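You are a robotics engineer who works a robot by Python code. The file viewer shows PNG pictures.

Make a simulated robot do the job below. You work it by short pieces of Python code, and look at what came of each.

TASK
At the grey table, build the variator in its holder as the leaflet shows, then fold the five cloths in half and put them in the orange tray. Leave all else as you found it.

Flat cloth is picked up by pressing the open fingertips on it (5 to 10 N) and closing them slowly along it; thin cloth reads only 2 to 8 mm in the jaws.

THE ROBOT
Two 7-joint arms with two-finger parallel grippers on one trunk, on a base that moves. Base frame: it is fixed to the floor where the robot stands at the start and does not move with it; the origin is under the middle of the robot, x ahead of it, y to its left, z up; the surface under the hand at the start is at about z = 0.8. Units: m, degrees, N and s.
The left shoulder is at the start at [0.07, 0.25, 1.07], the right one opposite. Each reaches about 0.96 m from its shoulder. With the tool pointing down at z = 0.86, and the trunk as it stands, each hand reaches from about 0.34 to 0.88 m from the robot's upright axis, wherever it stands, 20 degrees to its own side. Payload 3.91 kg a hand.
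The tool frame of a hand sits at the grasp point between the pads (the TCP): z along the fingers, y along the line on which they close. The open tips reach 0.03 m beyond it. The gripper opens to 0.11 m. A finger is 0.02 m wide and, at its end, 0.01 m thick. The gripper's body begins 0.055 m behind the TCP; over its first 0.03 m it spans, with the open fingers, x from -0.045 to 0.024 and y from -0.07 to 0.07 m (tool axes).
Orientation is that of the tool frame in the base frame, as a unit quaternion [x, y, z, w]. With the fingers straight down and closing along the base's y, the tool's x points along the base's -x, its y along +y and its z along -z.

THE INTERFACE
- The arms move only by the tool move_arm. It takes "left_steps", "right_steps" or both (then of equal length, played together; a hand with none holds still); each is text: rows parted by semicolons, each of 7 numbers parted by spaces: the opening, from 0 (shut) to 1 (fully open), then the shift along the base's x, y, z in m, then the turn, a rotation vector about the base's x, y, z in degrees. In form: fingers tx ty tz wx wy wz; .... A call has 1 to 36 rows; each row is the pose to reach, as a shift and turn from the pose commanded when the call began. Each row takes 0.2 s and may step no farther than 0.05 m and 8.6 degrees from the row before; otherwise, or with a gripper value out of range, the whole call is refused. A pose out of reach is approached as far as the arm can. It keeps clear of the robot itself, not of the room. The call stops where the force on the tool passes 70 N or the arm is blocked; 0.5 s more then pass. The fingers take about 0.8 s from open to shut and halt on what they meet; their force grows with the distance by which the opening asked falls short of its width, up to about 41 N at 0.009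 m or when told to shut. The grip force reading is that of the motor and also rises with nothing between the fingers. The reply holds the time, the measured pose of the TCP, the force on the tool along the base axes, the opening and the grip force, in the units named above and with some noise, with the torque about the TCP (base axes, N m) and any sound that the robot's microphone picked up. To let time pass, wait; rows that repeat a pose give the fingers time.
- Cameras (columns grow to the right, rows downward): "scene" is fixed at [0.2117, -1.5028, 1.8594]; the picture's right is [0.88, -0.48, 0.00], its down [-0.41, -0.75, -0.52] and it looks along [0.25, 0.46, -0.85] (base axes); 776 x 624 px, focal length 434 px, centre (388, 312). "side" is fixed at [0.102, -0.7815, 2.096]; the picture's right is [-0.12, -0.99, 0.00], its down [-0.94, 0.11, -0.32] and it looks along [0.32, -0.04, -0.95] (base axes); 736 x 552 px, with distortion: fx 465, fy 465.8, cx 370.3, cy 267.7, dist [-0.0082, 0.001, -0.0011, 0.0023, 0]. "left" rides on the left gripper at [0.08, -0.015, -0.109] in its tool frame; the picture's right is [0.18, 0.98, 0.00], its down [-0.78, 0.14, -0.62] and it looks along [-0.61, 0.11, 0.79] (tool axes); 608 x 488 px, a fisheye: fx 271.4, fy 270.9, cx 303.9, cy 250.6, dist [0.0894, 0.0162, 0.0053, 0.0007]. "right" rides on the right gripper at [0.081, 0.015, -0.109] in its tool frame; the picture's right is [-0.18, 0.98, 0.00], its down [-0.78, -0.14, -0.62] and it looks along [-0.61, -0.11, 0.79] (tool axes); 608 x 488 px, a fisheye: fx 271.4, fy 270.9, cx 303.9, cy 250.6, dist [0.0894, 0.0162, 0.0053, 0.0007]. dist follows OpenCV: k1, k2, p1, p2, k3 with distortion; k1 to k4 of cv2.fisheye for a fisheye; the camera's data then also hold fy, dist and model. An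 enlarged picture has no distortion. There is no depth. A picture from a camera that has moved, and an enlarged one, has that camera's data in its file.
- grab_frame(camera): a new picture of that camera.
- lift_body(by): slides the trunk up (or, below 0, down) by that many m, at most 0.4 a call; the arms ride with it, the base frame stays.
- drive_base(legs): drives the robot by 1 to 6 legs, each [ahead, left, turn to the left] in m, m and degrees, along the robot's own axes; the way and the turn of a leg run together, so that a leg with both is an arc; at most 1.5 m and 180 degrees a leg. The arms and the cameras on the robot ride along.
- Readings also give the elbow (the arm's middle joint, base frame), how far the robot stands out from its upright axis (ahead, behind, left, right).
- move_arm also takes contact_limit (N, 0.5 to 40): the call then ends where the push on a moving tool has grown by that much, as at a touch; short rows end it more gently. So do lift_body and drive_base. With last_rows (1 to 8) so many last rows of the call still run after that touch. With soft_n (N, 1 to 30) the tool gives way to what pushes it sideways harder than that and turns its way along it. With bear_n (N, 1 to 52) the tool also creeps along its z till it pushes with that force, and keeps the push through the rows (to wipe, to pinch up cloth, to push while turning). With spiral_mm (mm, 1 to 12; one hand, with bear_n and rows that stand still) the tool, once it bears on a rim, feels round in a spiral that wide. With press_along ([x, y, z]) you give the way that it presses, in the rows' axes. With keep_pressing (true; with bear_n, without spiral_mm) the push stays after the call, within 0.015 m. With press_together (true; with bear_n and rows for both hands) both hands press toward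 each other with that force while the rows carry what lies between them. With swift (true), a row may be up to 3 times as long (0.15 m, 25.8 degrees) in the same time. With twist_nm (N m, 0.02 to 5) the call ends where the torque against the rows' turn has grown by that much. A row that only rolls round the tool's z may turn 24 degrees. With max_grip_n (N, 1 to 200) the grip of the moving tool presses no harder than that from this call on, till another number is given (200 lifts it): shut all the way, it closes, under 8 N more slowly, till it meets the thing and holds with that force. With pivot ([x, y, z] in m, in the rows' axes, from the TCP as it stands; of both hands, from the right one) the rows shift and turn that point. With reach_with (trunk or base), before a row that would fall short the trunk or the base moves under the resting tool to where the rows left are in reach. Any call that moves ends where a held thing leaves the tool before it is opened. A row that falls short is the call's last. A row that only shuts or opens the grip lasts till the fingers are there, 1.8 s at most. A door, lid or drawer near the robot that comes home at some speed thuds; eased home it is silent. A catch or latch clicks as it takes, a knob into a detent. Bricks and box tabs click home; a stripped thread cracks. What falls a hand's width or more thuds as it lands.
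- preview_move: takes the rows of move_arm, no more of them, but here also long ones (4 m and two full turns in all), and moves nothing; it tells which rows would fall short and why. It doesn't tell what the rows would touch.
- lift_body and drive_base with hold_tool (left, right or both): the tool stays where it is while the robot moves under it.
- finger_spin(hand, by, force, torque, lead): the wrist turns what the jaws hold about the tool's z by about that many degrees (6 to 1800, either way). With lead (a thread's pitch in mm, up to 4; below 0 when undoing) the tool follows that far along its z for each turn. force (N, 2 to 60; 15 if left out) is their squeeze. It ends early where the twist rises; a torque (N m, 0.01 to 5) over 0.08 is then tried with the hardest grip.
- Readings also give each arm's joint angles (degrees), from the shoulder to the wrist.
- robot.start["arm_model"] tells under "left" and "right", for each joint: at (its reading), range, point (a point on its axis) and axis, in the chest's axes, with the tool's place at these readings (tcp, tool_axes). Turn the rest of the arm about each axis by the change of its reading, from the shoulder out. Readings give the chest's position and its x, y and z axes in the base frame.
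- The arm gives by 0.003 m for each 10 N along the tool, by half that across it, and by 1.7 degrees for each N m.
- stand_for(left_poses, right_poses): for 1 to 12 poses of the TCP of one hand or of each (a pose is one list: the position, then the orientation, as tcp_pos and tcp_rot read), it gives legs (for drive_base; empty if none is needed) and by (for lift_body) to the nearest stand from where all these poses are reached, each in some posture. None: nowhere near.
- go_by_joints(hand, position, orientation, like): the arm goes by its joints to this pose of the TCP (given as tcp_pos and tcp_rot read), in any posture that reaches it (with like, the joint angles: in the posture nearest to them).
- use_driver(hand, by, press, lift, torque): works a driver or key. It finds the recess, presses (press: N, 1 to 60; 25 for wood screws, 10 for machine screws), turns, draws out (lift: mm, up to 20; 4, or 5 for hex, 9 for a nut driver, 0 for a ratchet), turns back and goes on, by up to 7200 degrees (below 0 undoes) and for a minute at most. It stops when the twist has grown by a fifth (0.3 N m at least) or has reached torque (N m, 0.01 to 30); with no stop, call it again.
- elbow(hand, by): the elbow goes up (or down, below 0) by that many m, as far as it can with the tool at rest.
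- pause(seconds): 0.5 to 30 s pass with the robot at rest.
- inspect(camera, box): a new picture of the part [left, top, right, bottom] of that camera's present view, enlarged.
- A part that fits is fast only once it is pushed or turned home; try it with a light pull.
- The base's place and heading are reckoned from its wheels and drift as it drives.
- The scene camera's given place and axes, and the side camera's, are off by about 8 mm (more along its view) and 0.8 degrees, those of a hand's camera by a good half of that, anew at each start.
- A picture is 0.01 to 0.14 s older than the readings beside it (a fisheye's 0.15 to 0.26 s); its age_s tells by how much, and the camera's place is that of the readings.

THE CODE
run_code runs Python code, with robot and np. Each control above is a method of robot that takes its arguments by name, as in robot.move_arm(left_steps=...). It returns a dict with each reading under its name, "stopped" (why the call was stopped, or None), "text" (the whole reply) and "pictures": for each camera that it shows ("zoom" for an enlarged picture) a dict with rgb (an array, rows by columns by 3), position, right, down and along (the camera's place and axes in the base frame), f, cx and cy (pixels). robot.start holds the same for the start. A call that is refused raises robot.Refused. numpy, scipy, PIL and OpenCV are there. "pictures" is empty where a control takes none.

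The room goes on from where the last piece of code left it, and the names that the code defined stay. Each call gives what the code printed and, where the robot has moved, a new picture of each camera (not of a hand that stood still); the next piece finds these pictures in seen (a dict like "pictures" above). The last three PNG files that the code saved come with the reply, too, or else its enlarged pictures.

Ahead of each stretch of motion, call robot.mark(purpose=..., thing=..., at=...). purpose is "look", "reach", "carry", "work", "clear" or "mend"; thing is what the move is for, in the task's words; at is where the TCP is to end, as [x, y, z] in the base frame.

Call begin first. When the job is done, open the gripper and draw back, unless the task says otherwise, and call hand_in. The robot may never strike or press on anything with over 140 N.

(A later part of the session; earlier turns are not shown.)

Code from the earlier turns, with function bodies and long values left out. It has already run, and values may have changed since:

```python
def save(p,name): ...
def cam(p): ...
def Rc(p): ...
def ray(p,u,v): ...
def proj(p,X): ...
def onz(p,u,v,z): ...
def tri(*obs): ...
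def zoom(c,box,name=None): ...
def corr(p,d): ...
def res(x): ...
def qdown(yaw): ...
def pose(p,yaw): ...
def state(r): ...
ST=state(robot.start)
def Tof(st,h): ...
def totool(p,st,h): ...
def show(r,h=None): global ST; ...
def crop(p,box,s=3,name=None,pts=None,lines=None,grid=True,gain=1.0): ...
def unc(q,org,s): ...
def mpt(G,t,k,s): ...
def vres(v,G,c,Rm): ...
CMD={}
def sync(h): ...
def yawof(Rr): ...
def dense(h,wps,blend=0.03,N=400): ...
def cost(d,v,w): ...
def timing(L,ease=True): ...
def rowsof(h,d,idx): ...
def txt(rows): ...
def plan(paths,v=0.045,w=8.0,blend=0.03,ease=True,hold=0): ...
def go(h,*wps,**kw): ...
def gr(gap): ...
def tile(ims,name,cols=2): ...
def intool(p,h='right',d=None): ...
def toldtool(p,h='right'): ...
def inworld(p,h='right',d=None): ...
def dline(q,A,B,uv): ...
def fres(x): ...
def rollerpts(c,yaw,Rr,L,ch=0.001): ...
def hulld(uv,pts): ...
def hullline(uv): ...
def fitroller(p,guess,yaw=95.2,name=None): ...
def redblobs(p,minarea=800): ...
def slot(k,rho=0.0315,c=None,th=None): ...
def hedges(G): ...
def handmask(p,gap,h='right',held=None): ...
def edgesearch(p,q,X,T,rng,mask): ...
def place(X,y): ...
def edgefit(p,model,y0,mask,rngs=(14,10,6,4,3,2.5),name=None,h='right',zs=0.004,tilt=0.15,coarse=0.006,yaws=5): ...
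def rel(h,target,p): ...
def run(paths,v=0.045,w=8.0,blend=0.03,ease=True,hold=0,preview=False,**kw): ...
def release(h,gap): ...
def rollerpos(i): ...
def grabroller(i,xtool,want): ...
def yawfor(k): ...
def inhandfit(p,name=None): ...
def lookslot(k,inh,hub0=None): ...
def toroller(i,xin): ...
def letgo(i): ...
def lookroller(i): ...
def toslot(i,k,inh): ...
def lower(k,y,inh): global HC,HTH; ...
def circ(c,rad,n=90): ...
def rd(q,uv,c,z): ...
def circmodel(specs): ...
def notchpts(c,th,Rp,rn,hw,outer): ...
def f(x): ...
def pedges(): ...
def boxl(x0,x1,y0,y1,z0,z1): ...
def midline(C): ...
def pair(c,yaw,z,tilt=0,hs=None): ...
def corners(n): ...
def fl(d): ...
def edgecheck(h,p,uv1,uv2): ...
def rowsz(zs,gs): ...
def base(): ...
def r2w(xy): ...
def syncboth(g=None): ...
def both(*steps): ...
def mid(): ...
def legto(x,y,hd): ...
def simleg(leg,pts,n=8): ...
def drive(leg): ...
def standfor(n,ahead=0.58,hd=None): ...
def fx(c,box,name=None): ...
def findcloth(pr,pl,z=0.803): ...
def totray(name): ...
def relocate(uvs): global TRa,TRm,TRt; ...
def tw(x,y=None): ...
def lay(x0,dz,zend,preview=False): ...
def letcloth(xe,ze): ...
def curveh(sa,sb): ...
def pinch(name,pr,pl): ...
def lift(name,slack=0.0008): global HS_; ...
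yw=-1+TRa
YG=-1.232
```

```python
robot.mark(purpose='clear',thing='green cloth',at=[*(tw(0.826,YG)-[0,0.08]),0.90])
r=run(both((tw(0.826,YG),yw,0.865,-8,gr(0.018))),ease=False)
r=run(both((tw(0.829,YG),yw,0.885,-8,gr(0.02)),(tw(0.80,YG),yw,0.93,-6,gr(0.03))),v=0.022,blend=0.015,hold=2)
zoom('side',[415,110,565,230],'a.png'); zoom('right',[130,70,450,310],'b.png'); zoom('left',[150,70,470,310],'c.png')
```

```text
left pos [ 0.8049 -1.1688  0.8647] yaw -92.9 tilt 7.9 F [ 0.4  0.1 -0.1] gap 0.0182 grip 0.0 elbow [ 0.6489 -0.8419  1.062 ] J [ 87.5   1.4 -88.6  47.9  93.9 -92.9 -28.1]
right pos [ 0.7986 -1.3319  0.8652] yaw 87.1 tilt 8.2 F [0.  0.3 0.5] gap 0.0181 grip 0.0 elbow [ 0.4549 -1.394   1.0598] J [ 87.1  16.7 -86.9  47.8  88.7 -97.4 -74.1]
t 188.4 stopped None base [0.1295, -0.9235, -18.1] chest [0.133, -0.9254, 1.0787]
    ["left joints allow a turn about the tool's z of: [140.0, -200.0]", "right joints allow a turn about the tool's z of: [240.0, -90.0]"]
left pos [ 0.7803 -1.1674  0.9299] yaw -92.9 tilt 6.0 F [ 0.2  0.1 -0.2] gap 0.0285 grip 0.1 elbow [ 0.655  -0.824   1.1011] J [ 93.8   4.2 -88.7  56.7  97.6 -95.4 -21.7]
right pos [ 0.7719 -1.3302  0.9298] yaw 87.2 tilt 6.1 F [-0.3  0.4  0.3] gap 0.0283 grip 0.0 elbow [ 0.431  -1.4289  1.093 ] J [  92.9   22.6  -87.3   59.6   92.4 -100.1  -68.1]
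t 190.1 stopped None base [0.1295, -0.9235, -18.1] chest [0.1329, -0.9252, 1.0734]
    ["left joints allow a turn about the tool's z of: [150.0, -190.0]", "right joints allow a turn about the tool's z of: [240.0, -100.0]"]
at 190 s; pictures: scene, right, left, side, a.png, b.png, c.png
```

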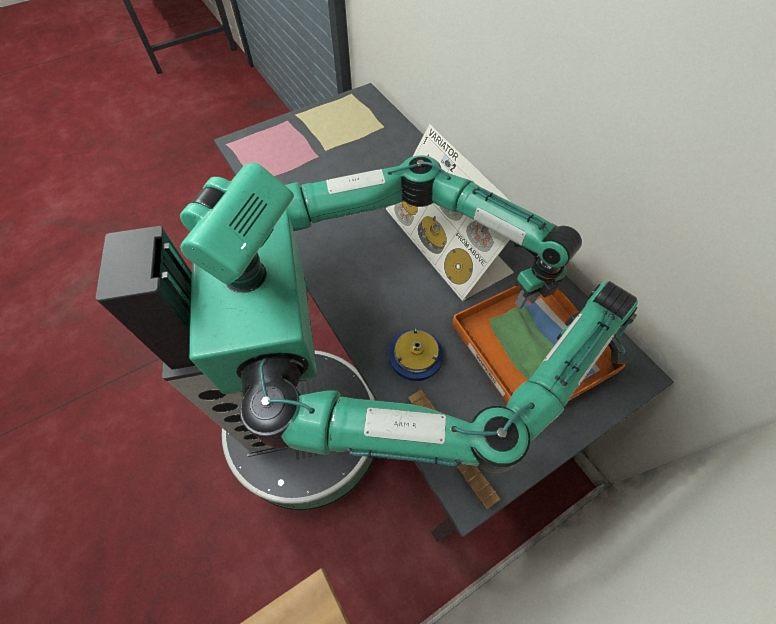

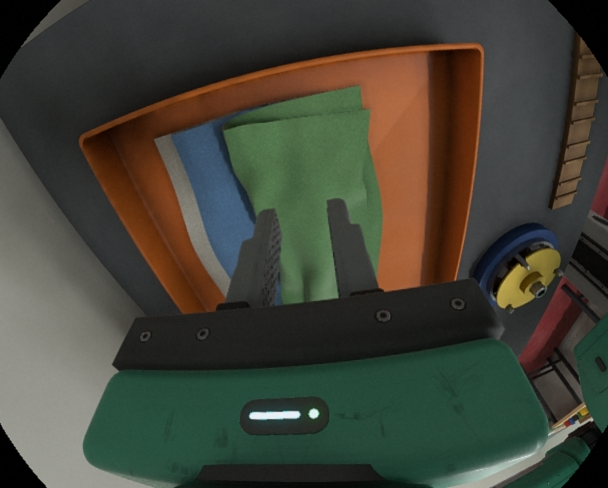

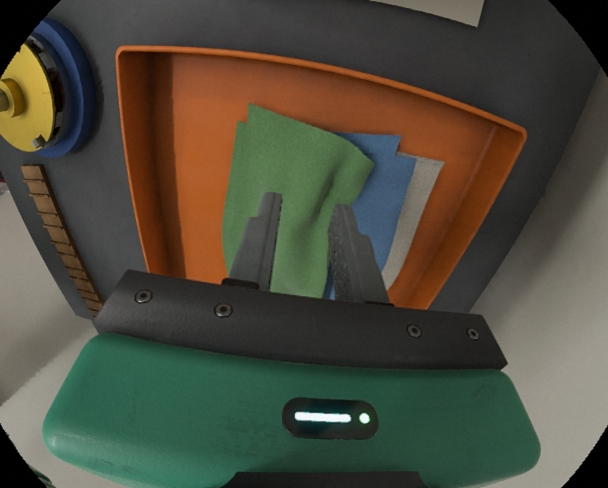

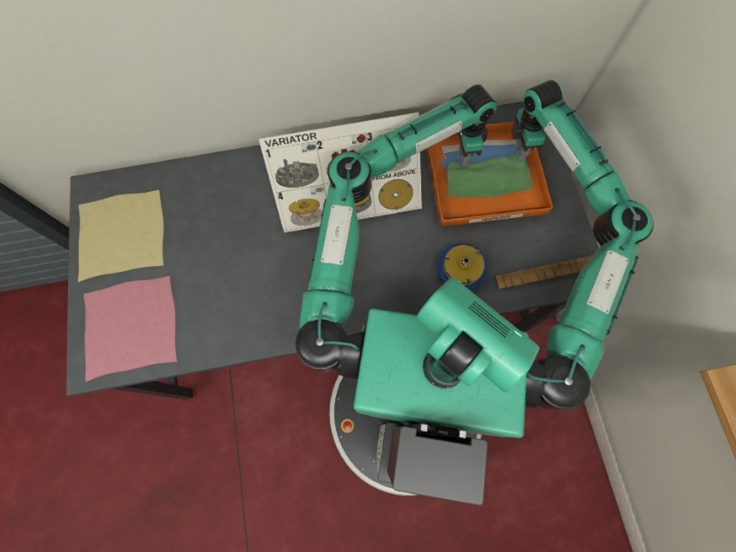

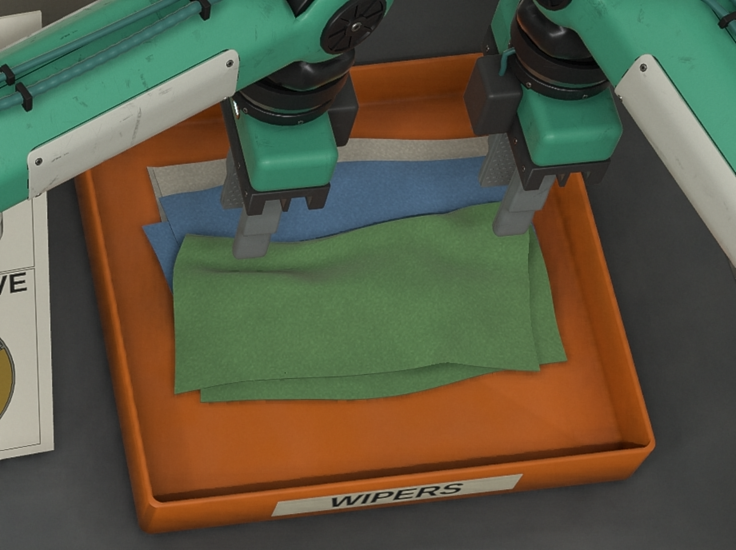

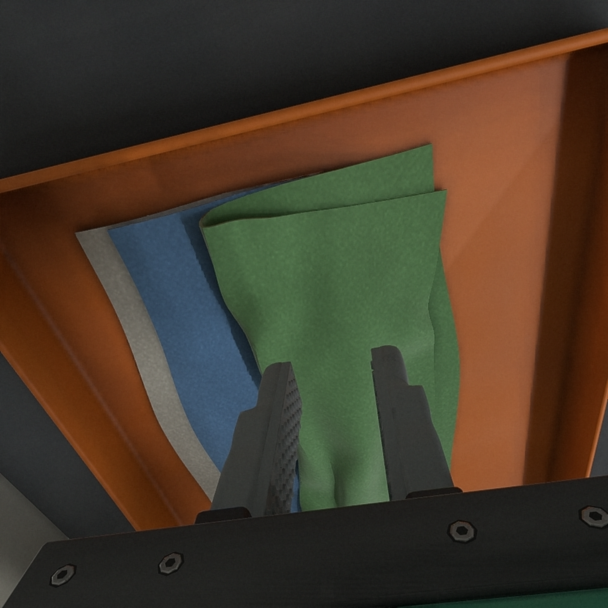

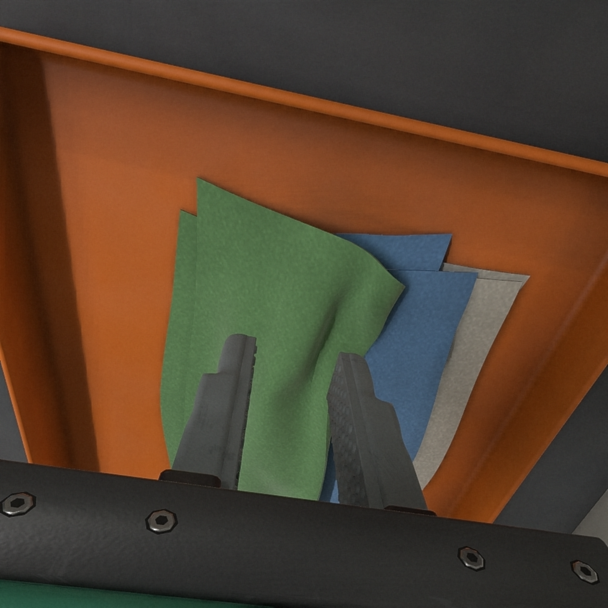

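```python
print({k:v for k,v in ST.items() if k not in('pictures','text')})
pk=np.array([TRm@(c[:2]+[-0.002,-0.006])+TRt for c in corners('p')]); print(pk, midline(pk))
yl=np.array([TRm@(c[:2]+[-0.002,-0.006])+TRt for c in corners('y')]); print(yl, midline(yl))
c,y_=midline(pk); a=np.radians(y_); sx,sy=c[0]-0.56*np.cos(a),c[1]-0.56*np.sin(a)-0.008
leg=legto(sx,sy,y_); print(leg); print(simleg(leg,[(0.6,0.135),(0.6,-0.135),(0.43,-0.415),(0.43,0.415)]))
```

```text
{'stopped': None, 't': 190.1, 'left_tcp_pos': array([ 0.7803, -1.1674,  0.9299]), 'left_tcp_rot': array([ 0.724,  0.688, -0.035, -0.039]), 'left_wrist_force': array([ 0.2,  0.1, -0.2]), 'left_mean force': array([ 0.28,  0.12, -0.18]), 'left_torque': array([-0.02,  0.03,  0.  ]), 'left_finger_gap': 0.0285, 'left_grasp_force': 0.1, 'left_joint angles': array([ 93.8,   4.2, -88.7,  56.7,  97.6, -95.4, -21.7]), 'left_elbow': array([ 0.655 , -0.824 ,  1.1011]), 'right_tcp_pos': array([ 0.7719, -1.3302,  0.9298]), 'right_tcp_rot': array([-0.689,  0.723,  0.038, -0.037]), 'right_wrist_force': array([-0.3,  0.4,  0.3]), 'right_mean force': array([-0.18,  0.46,  0.37]), 'right_torque': array([-0.06, -0.04,  0.  ]), 'right_finger_gap': 0.0283, 'right_grasp_force': 0.0, 'right_joint angles': array([  92.9,   22.6,  -87.3,   59.6,   92.4, -100.1,  -68.1]), 'right_elbow': array([ 0.431 , -1.4289,  1.093 ]), "left joints allow a turn about the tool's z of": array([ 150., -190.]), "right joints allow a turn about the tool's z of": array([ 240., -100.]), 'trunk travel left (down, up)': array([-0.511,  0.429]), 'robot x, y, heading': array([  0.1295,  -0.9235, -18.1   ]), 'stands out': array([0.82, 0.29, 0.33, 0.46]), 'chest position': array([ 0.1329, -0.9252,  1.0734]), 'chest axes': array([[ 0.9499, -0.3124, -0.0052],
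       [ 0.3124,  0.9499,  0.0007],
       [ 0.0047, -0.0023,  1.    ]])}
[[ 0.3177 -0.0345]
 [ 0.5671 -0.0187]
 [ 0.5864 -0.2667]
 [ 0.3352 -0.2834]] (array([ 0.4516, -0.1508]), np.float64(4.230838216968625))
[[ 0.6083 -0.0008]
 [ 0.8599  0.0112]
 [ 0.8727 -0.2376]
 [ 0.6213 -0.2494]] (array([ 0.7406, -0.1191]), np.float64(2.969819244636494))
[-0.3240211192105309, 0.6939119142405857, 22.330838216968626]
[[ 0.1295 -0.9235  0.7418 -0.9816  0.6579 -1.2382  0.4093 -1.4516  0.6672 -0.6626]
 [ 0.1133 -0.8153  0.7278 -0.8392  0.6583 -1.1002  0.422  -1.327   0.6356 -0.5249]
 [ 0.0911 -0.7082  0.706  -0.6979  0.6511 -0.9623  0.4278 -1.2019  0.5964 -0.3892]
 [ 0.0629 -0.6025  0.6763 -0.558   0.6363 -0.825   0.4266 -1.0767  0.5497 -0.2559]
 [ 0.029  -0.4985  0.6389 -0.4199  0.6138 -0.6888  0.4185 -0.9517  0.4957 -0.1253]
 [-0.0108 -0.3966  0.5939 -0.2842  0.5838 -0.554   0.4034 -0.8274  0.4345  0.002 ]
 [-0.0561 -0.297   0.5414 -0.1512  0.5463 -0.4211  0.3814 -0.7041  0.3663  0.1257]
 [-0.1069 -0.2001  0.4815 -0.0212  0.5015 -0.2905  0.3526 -0.5823  0.2913  0.2455]]
at 190 s; pictures: none, as the robot has not moved
```

```python
HS_=0.095
cc=r2w([0.56,0])
robot.mark(purpose='clear',thing='green cloth',at=[cc[0],cc[1]-0.095,1.0])
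r=run(both((tw(0.73,-1.22),yw-5,0.975,-2,gr(0.04)),(cc,base()[1],1.0,0,gr(0.05))),v=0.03,w=6,blend=0.04)
robot.mark(purpose='reach',thing='pink cloth',at=[0.458,-0.25,0.835])
r=drive(leg)
```

```text
left pos [ 0.6913 -1.0062  1.0002] yaw -108.2 tilt 0.3 F [-0.3  0.1 -0.1] gap 0.0505 grip 0.1 elbow [ 0.663  -0.639   1.1359] J [ 99.4  30.6 -84.6 100.9  99.4 -98.2 -18.7]
right pos [ 0.6329 -1.1878  1.0002] yaw 71.7 tilt 0.4 F [-0.1  0.7  0.4] gap 0.0483 grip 0.1 elbow [ 0.3951 -1.4649  1.1269] J [  97.9   29.8  -82.7  100.    98.8 -100.   -18.6]
t 193.6 stopped None base [0.1295, -0.9234, -18.1] chest [0.1324, -0.9245, 1.0755]
    ["left joints allow a turn about the tool's z of: [150.0, -190.0]", "right joints allow a turn about the tool's z of: [190.0, -150.0]"]
left pos [ 0.445  -0.0703  0.9998] yaw -85.5 tilt 0.3 F [-0.3  0.4  0.1] gap 0.0505 grip 0.0 elbow [0.277 0.258 1.136] J [ 99.4  30.5 -84.7 100.7  99.4 -98.4 -18.8]
right pos [ 0.4613 -0.2602  0.9999] yaw 94.5 tilt 0.3 F [-0.2  0.5  0.4] gap 0.0483 grip 0.0 elbow [ 0.347 -0.608  1.127] J [ 97.7  30.  -82.6 100.1  98.6 -99.7 -18.7]
t 197.8 stopped None base [-0.1066, -0.2072, 4.6] chest [-0.1024, -0.21, 1.0756]
at 198 s; pictures: scene, right, left, side
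```

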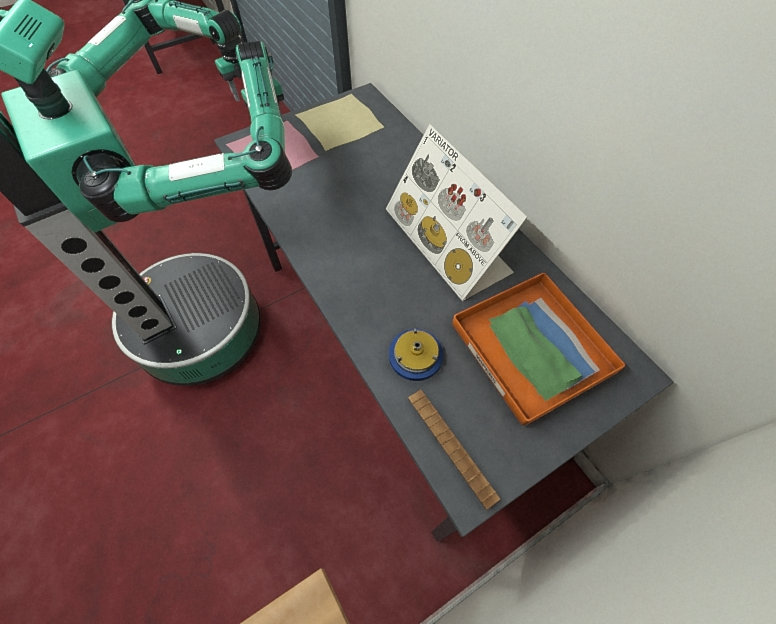

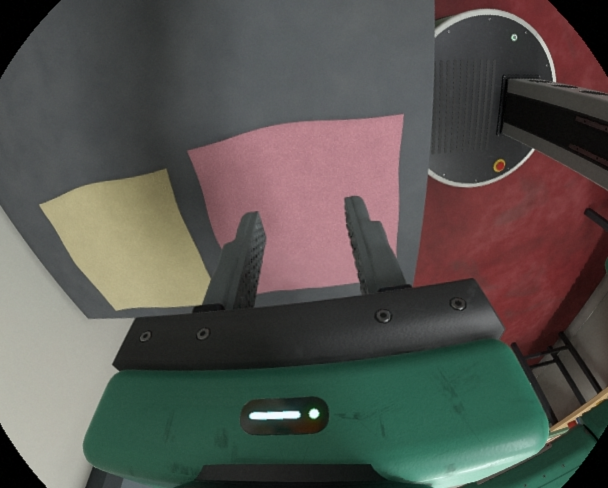

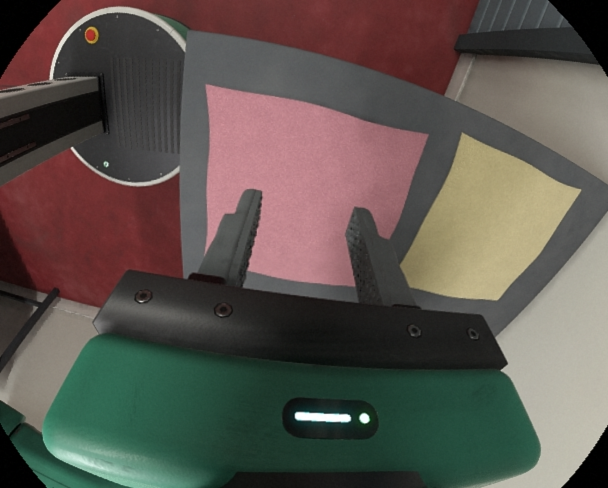

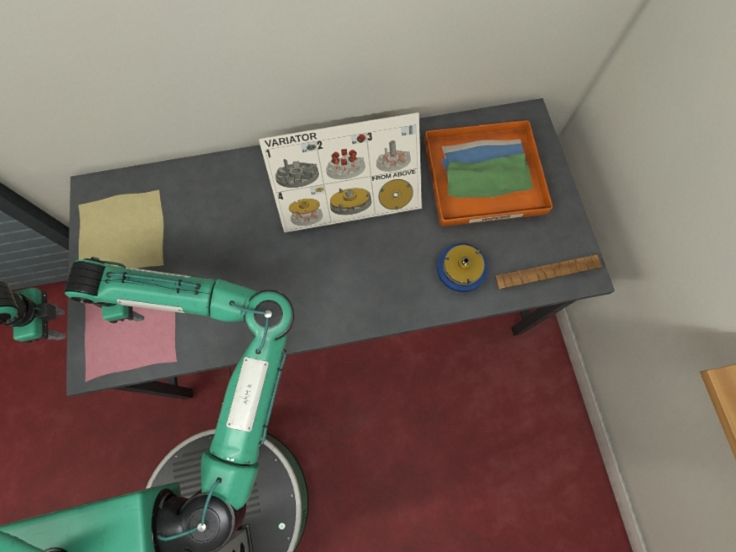

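```python
import cv2
from PIL import Image
def cornersheet(ps,pts,name,rad=14,k=10):
    ims=[]
    for p,uv in zip(ps,pts):
        u,v=int(round(uv[0])),int(round(uv[1])); im=p['rgb'][v-rad:v+rad+1,u-rad:u+rad+1]
        im=cv2.resize(im,None,fx=k,fy=k,interpolation=cv2.INTER_CUBIC).copy()
        c=(int((uv[0]-(u-rad)+0.5)*k),int((uv[1]-(v-rad)+0.5)*k)); cv2.drawMarker(im,c,(0,255,0),cv2.MARKER_CROSS,12,1); ims.append(im)
    Image.fromarray(np.hstack(ims)).save(name)
pr=[(188,151),(404,114)]; pl=[(205,85),(429,134)]
cornersheet([seen['right']]*2+[seen['left']]*2,pr+pl,'a.png')
C=findcloth(pr,pl); print(midline(C))
ps=fx('side',[415,110,565,230],'b.png'); pc=fx('scene',[450,260,630,430],'c.png')
```

```text
[[ 0.3265 -0.0361]
 [ 0.5765 -0.0218]
 [ 0.5962 -0.2674]
 [ 0.3477 -0.2837]] [0.2486 0.2503 0.2464 0.2491]
(array([ 0.4617, -0.1522]), np.float64(4.737836844902263))
at 198 s; pictures: a.png, b.png, c.png
```

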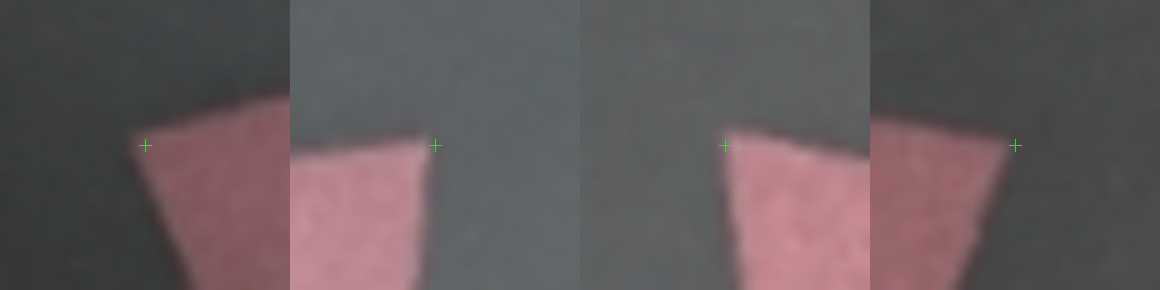

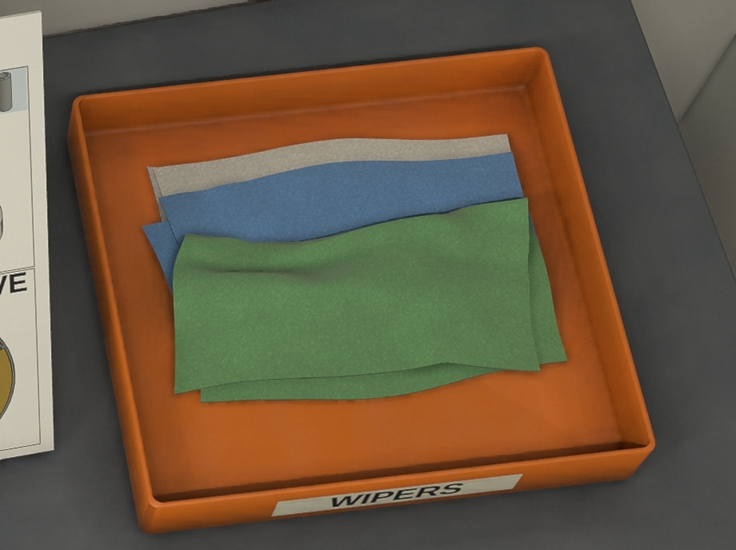

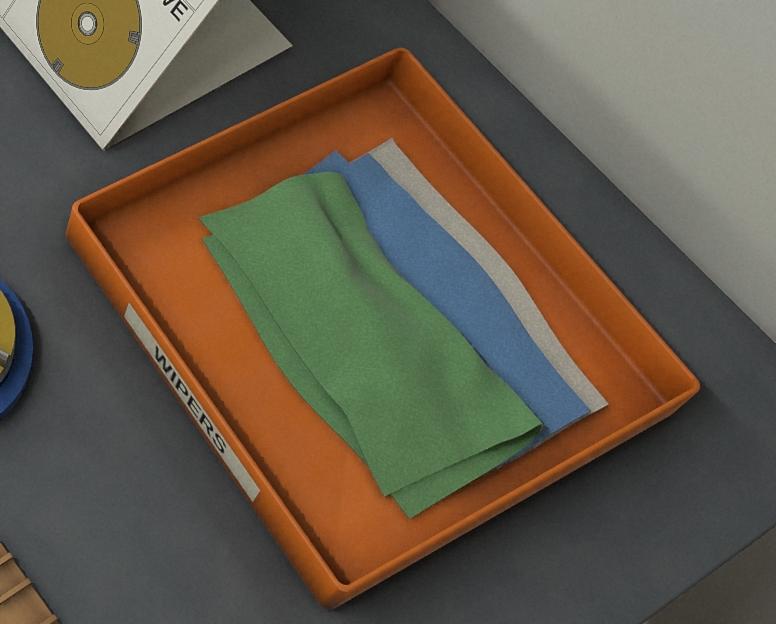

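```python
pr=[(186.3,150),(403.7,113.2)]; pl=[(204.8,83.4),(428.7,133.4)]
C=findcloth(pr,pl); c,yw=midline(C); print(c,yw)
robot.mark(purpose='reach',thing='pink cloth',at=[c[0]+0.008,c[1]-0.095,0.835])
r=run(both((c,yw,0.87,0,gr(0.05)),(c,yw,0.842,0,gr(0.05))),hold=2)
for h in('left','right'): print(h,r[h+'_torque'],r.get(h+'_mean force'),r[h+'_tcp_rot'])
```

```text
[[ 0.3261 -0.0344]
 [ 0.5758 -0.0213]
 [ 0.598  -0.2689]
 [ 0.3481 -0.2846]] [0.2512 0.2501 0.2486 0.2504]
[ 0.462  -0.1523] 5.062125737771887
left pos [ 0.4529 -0.0571  0.8421] yaw -85.1 tilt 0.2 F [-0.1  0.5 -0.3] gap 0.0505 grip 0.1 elbow [0.275  0.2678 1.0602] J [ 87.6  32.3 -93.  101.7  86.8 -86.3 -19.9]
right pos [ 0.4697 -0.2464  0.842 ] yaw 94.8 tilt 0.4 F [-0.3  0.4  0.2] gap 0.0483 grip 0.1 elbow [ 0.3531 -0.6     1.0481] J [ 85.6  28.8 -90.4  99.6  85.9 -88.  -19.5]
t 199.4 stopped None base [-0.1066, -0.2073, 4.5] chest [-0.1028, -0.2094, 1.0755]
    ["left joints allow a turn about the tool's z of: [150.0, -190.0]", "right joints allow a turn about the tool's z of: [190.0, -150.0]"]
left [-0.07, -0.02, 0.0] [-0.07, 0.38, -0.48] [0.676, 0.737, 0.001, -0.001]
right [-0.05, -0.04, 0.0] [-0.01, 0.56, -0.11] [0.736, -0.677, -0.003, 0.001]
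at 199 s; pictures: scene, right, left, side
```

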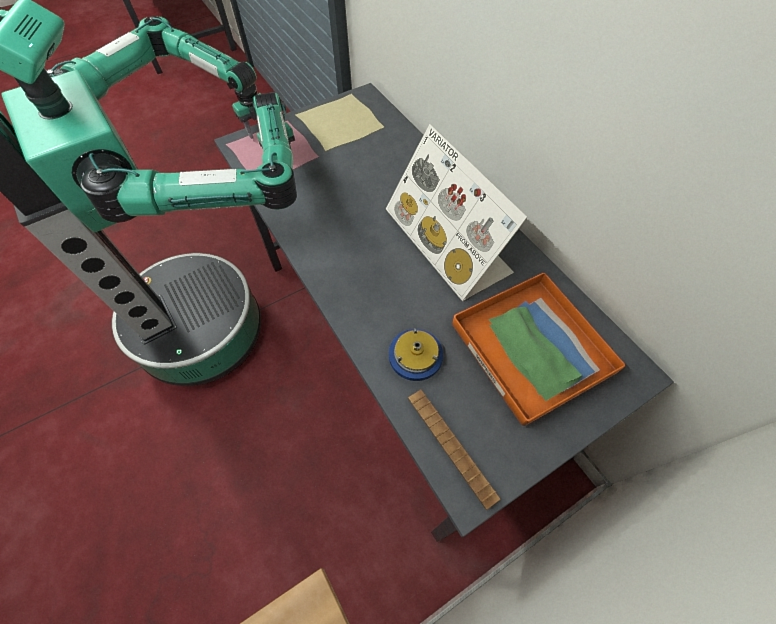

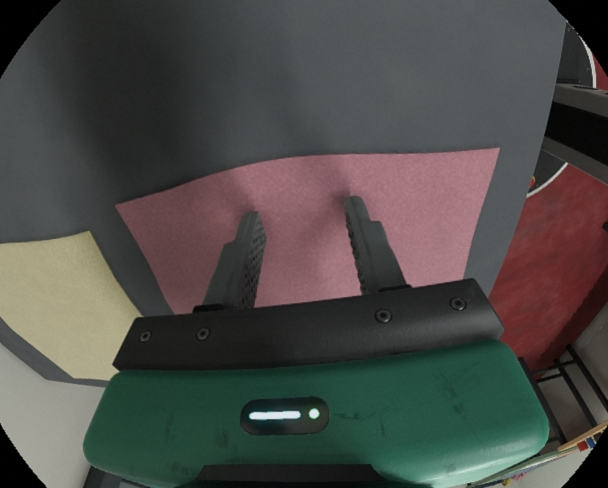

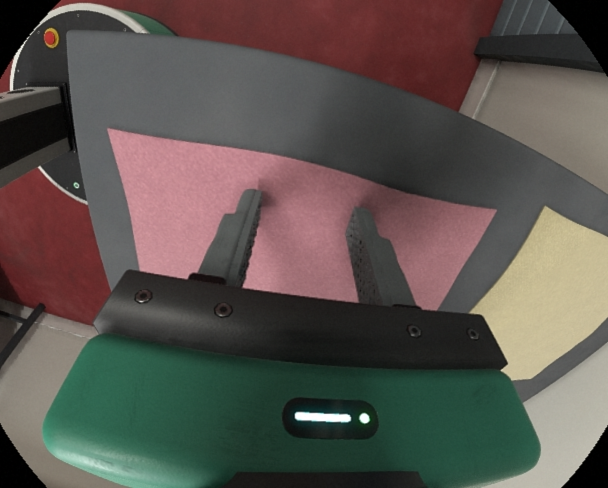

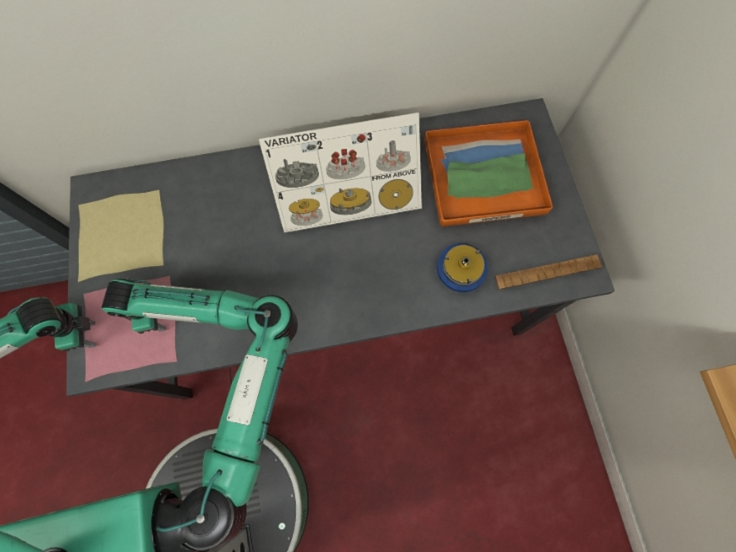

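```python
pr=[(115,205),(499.7,147.5)]; pl=[(107,127.5),(496.5,209.5)]
cornersheet([seen['right']]*2+[seen['left']]*2,pr+pl,'a.png')
mr=edgecheck('right',seen['right'],*pr); ml=edgecheck('left',seen['left'],*pl)
T0={h:np.array(ST[h+'_torque']) for h in CMD}; F0={h:np.array(ST[h+'_mean force']) for h in CMD}
for h in CMD:
    t,Rm=Tof(ST,h); print(h,'tool y',Rm[:,1],'tool z',Rm[:,2])
print(ST['text'])
```

```text
right z 0.8021 [ 0.5958 -0.2663  0.8021] [ 0.3463 -0.2824  0.8021] middle in tool [0.0281 0.0006 0.0399]
left z 0.8023 [ 0.3268 -0.0342  0.8023] [ 0.5764 -0.0208  0.8023] middle in tool [0.0289 0.0018 0.0398]
left tool y [0.9963 0.0862 0.0001] tool z [-0.0001  0.0028 -1.    ]
right tool y [-0.9965 -0.0834  0.0055] tool z [-0.0058  0.0026 -1.    ]
t: 199.4
left_tcp_pos: [0.4529, -0.0571, 0.8421]
left_tcp_rot: [0.676, 0.737, 0.001, -0.001]
left_wrist_force: [-0.1, 0.5, -0.3]
left_mean force: [-0.07, 0.38, -0.48]
left_torque: [-0.07, -0.02, 0.0]
left_finger_gap: 0.0505
left_grasp_force: 0.1
left_joint angles: [87.6, 32.3, -93.0, 101.7, 86.8, -86.3, -19.9]
left_elbow: [0.275, 0.2678, 1.0602]
right_tcp_pos: [0.4697, -0.2464, 0.842]
right_tcp_rot: [0.736, -0.677, -0.003, 0.001]
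right_wrist_force: [-0.3, 0.4, 0.2]
right_mean force: [-0.01, 0.56, -0.11]
right_torque: [-0.05, -0.04, 0.0]
right_finger_gap: 0.0483
right_grasp_force: 0.1
right_joint angles: [85.6, 28.8, -90.4, 99.6, 85.9, -88.0, -19.5]
right_elbow: [0.3531, -0.6, 1.0481]
left joints allow a turn about the tool's z of: [150.0, -190.0]
right joints allow a turn about the tool's z of: [190.0, -150.0]
trunk travel left (down, up): [-0.511, 0.429]
robot x, y, heading: [-0.1066, -0.2073, 4.5]
stands out: [0.63, 0.29, 0.52, 0.49]
chest position: [-0.1028, -0.2094, 1.0755]
chest axes: [[0.997, 0.0775, -0.0043], [-0.0775, 0.997, -0.0001], [0.0043, 0.0004, 1.0]]
at 199 s; pictures: a.png
```

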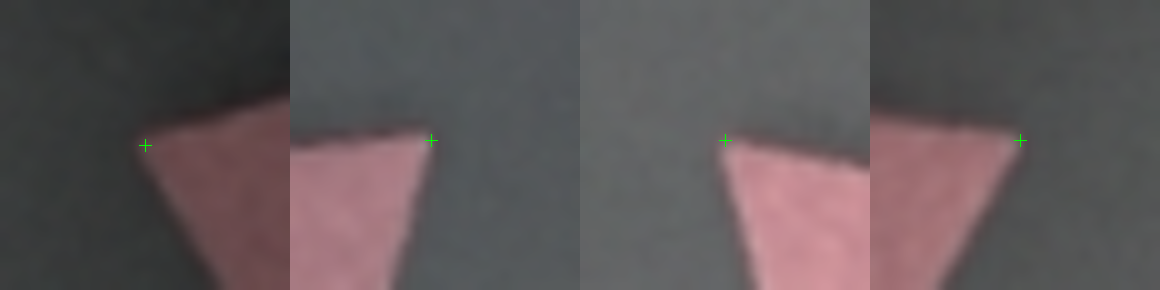

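```python
pr=[(114.3,204.6),(499.8,147.2)]; pl=[(106.6,127.2),(496.8,209.2)]
def press(name,pr,pl,turn={'left':0,'right':0},bn=6.5):
    mr=edgecheck('right',seen['right'],*pr); ml=edgecheck('left',seen['left'],*pl)
    u=(ml-mr)[:2]; u/=np.linalg.norm(u); n=np.array([u[1],-u[0],0]); g=gr(0.05); out={}
    for h,m_ in(('left',ml),('right',mr)):
        d=n*((m_-CMD[h][0])@n); dz=-(CMD[h][0][2]-0.8355); print(h,'shift',d,dz); w=np.r_[u,0]*turn[h]
        out[h+'_steps']=txt([[g,d[0],d[1],dz*0.55,*w]]+[[g,d[0],d[1],dz,*w]]*4)
    robot.mark(purpose='work',thing=name,at=[*CMD['right'][0][:2],0.832])
    r=robot.move_arm(**out,bear_n=bn); show(r); report(r); return r
def report(r):
    for h in('left','right'):
        T=np.array(r[h+'_torque'])-T0[h]; F=np.array(r.get(h+'_mean force',r[h+'_wrist_force']))-F0[h]; Fi=np.array(r[h+'_wrist_force'])-F0[h]
        t,Rm=Tof(r,h)
        # contact 0.03 below TCP: Ty = rz*Fx - rx*Fz
        print(h,'dT',T,'dF',Fi,'mean',F,'cop x',(-0.03*Fi[0]-T[1])/max(Fi[2],0.1),'tool z',Rm[:,2])
r=press('pink cloth',pr,pl)
```

```text
right z 0.8024 [ 0.5959 -0.2668  0.8024] [ 0.3465 -0.2827  0.8024] middle in tool [0.0284 0.0004 0.0396]
left z 0.8025 [ 0.3267 -0.034   0.8025] [ 0.5763 -0.0204  0.8025] middle in tool [0.0292 0.0017 0.0396]
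left shift [0.001  0.0001 0.    ] -0.006599999999999939
right shift [-0.0008 -0.0001 -0.    ] -0.00649999999999995
left pos [ 0.4538 -0.0582  0.8321] yaw -85.1 tilt 0.3 F [0.4 0.1 7.8] gap 0.0503 grip 0.6 elbow [0.2761 0.266  1.054 ] J [ 86.6  32.  -93.3 101.1  85.9 -85.8 -20.1]
right pos [ 0.4693 -0.2469  0.832 ] yaw 94.8 tilt 0.3 F [0.9 0.4 8.7] gap 0.0483 grip 0.1 elbow [ 0.353  -0.6     1.0421] J [ 84.6  28.7 -90.7  99.4  84.8 -87.3 -19.6]
t 201.0 stopped None base [-0.1065, -0.2073, 4.5] chest [-0.1038, -0.2092, 1.0754]
    ["left joints allow a turn about the tool's z of: [150.0, -190.0]", "right joints allow a turn about the tool's z of: [190.0, -150.0]"]
left dT [0.03 0.14 0.  ] dF [ 0.47 -0.28  8.28] mean [ 0.23 -0.64  8.04] cop x -0.01861111111111111 tool z [ 0.0012  0.0043 -1.    ]
right dT [-0.05  0.04  0.  ] dF [ 0.91 -0.16  8.81] mean [0.86 0.21 7.38] cop x -0.007639046538024973 tool z [-0.0016  0.0042 -1.    ]
at 201 s; pictures: scene, right, left, side
```

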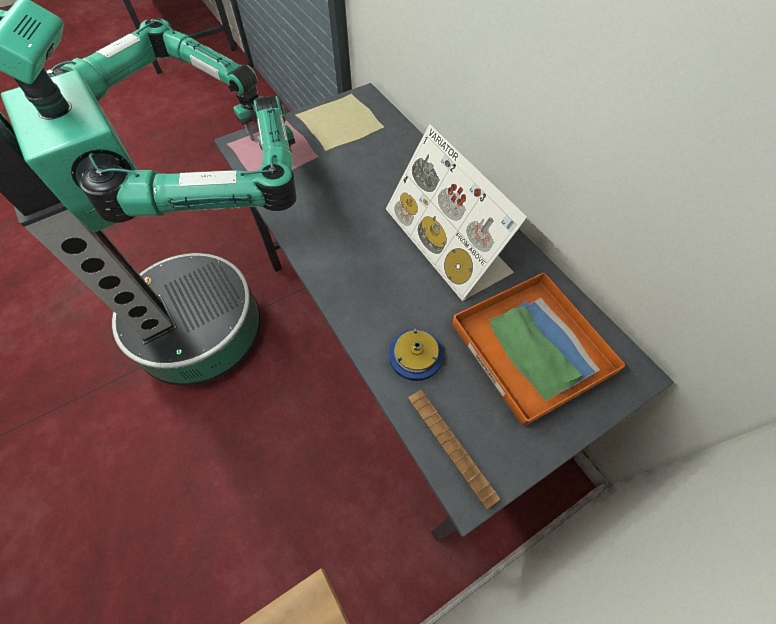

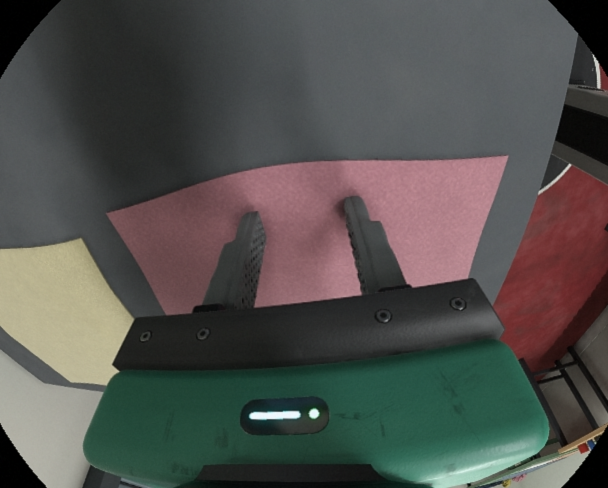

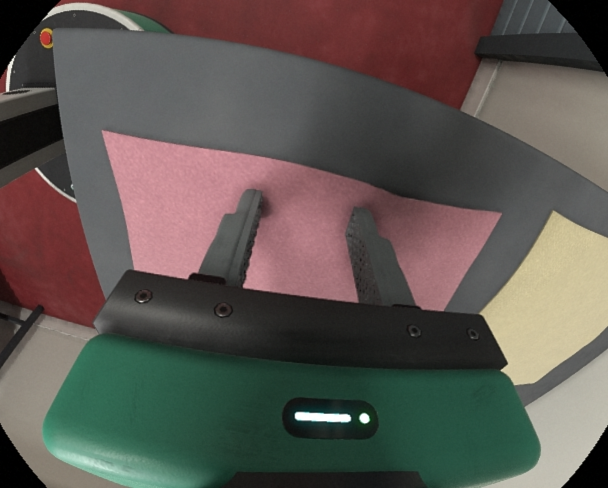

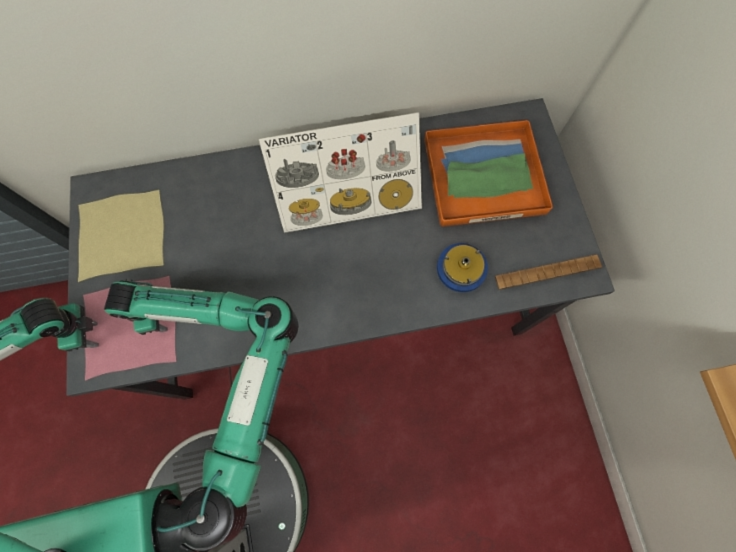

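```python
g=gr(0.05); gs=list(np.linspace(g,0,9)[1:])
def crow(gs,wy): return txt([[g_,0,0,0,-0.087*wy,wy,0] for g_ in gs])
r=robot.move_arm(left_steps=crow([g]+gs[:4],0.35),right_steps=crow([g]+gs[:4],0.12),bear_n=6.5); show(r); report(r)
zoom('right',[110,90,510,300],'a.png'); zoom('left',[100,110,510,300],'b.png')
```

```text
left pos [ 0.4534 -0.058   0.8321] yaw -85.2 tilt 0.2 F [0.  0.  7.2] gap 0.0253 grip 1.9 elbow [0.276 0.267 1.053] J [ 86.5  32.1 -93.2 101.1  85.9 -85.7 -20.4]
right pos [ 0.4691 -0.2467  0.832 ] yaw 94.9 tilt 0.3 F [-2.8 -0.4  6.7] gap 0.0251 grip 1.4 elbow [ 0.3528 -0.5991  1.0418] J [ 84.6  28.6 -90.8  99.3  84.8 -87.4 -19.6]
t 203.0 stopped None base [-0.1066, -0.2073, 4.5] chest [-0.1041, -0.2093, 1.0755]
    ["left joints allow a turn about the tool's z of: [150.0, -190.0]", "right joints allow a turn about the tool's z of: [190.0, -150.0]"]
left dT [ 0.1   0.05 -0.01] dF [ 0.07 -0.38  7.68] mean [-0.41 -0.41  6.92] cop x -0.006783854166666667 tool z [-0.0001  0.0028 -1.    ]
right dT [-0.07  0.03 -0.03] dF [-2.79 -0.96  6.81] mean [-1.67 -0.48  6.42] cop x 0.00788546255506608 tool z [-0.0043  0.0012 -1.    ]
at 203 s; pictures: scene, right, left, side, a.png, b.png
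```

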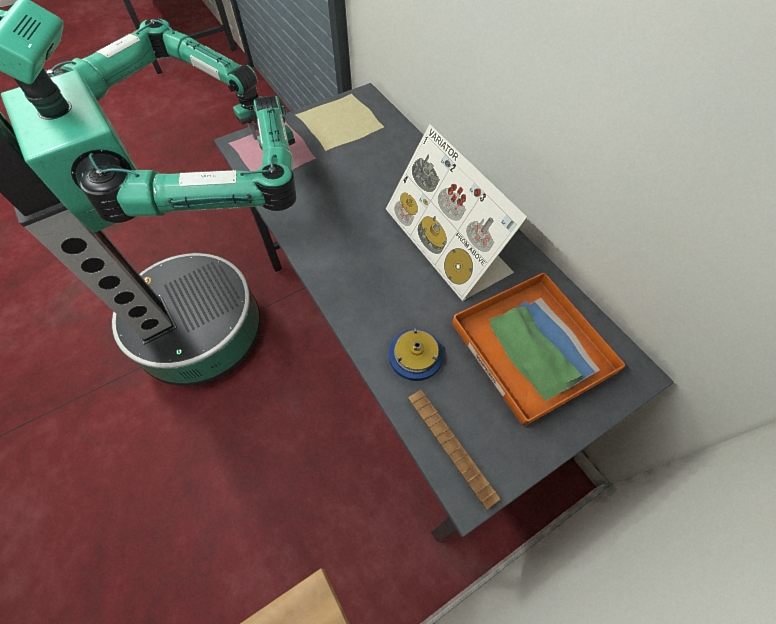

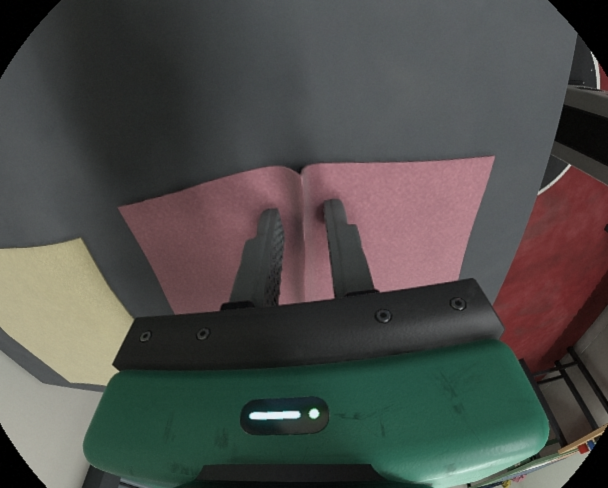

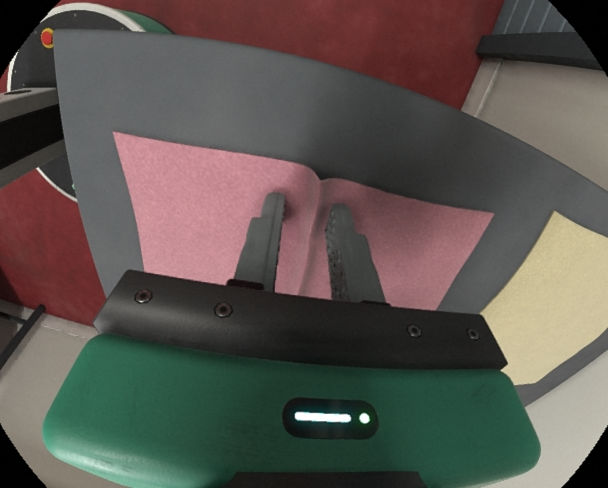

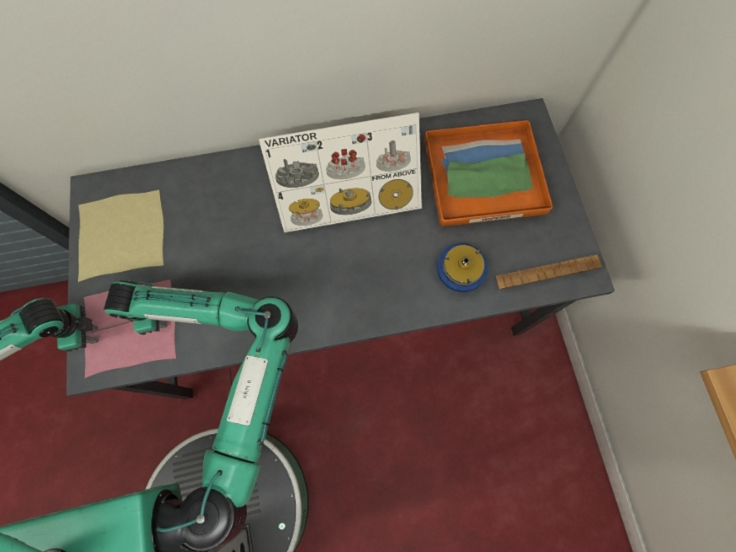

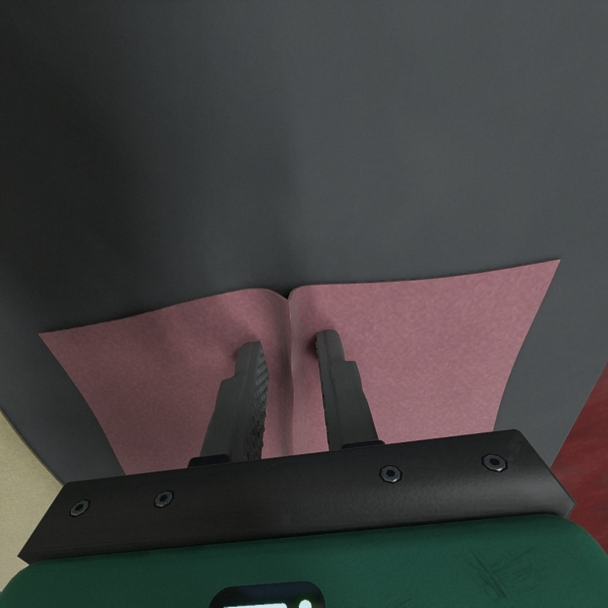

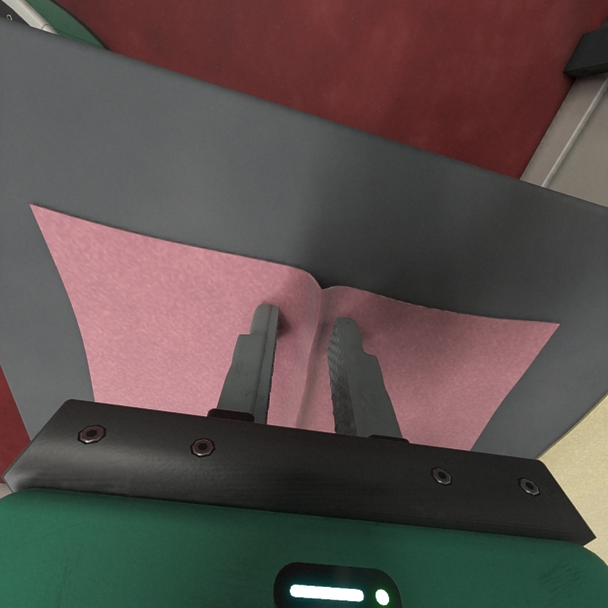

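```python
def sym(pr,pl):
    for h,pts in(('right',pr),('left',pl)):
        q=inworld(seen[h],h); t,Rt=toldtool(seen[h],h)
        print(h,[(Rt.T@(onz(q,*uv,0.8025)-t))[:2] for uv in pts])
sym([(118,207.3),(495,156)],[(112.5,131),(494,213)])
r=robot.move_arm(left_steps=crow(gs[4:],0.08),right_steps=crow(gs[4:],-0.08),bear_n=6.5); show(r); report(r); syncboth(0.0)
zoom('right',[110,90,510,300],'a.png'); zoom('left',[100,110,510,300],'b.png')
```

```text
right [array([ 0.0321, -0.1134]), array([0.0248, 0.1151])]
left [array([ 0.0343, -0.1121]), array([0.026 , 0.1162])]
left pos [ 0.4545 -0.0576  0.832 ] yaw -85.4 tilt 0.1 F [ 1.8 -1.2  7.7] gap 0.0023 grip 32.7 elbow [0.276 0.267 1.053] J [ 86.5  32.1 -93.1 101.   86.  -85.8 -20.5]
right pos [ 0.4692 -0.2466  0.8321] yaw 94.9 tilt 0.1 F [0.1 0.7 5.6] gap 0.0023 grip 35.3 elbow [ 0.3531 -0.6001  1.042 ] J [ 84.7  28.7 -90.7  99.5  84.7 -87.4 -19.5]
t 204.7 stopped None base [-0.1065, -0.2073, 4.5] chest [-0.1034, -0.2092, 1.0754]
    ["left joints allow a turn about the tool's z of: [150.0, -190.0]", "right joints allow a turn about the tool's z of: [190.0, -150.0]"]
left dT [ 0.02 -0.07 -0.02] dF [ 1.87 -1.58  8.18] mean [ 1.1  -0.35  6.65] cop x 0.0016992665036674804 tool z [-0.0015  0.0014 -1.    ]
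right dT [-0.04 -0.04 -0.02] dF [0.11 0.14 5.71] mean [-1.17 -0.23  6.7 ] cop x 0.006427320490367776 tool z [ 0.0014  0.0015 -1.    ]
at 205 s; pictures: scene, right, left, side, a.png, b.png
```

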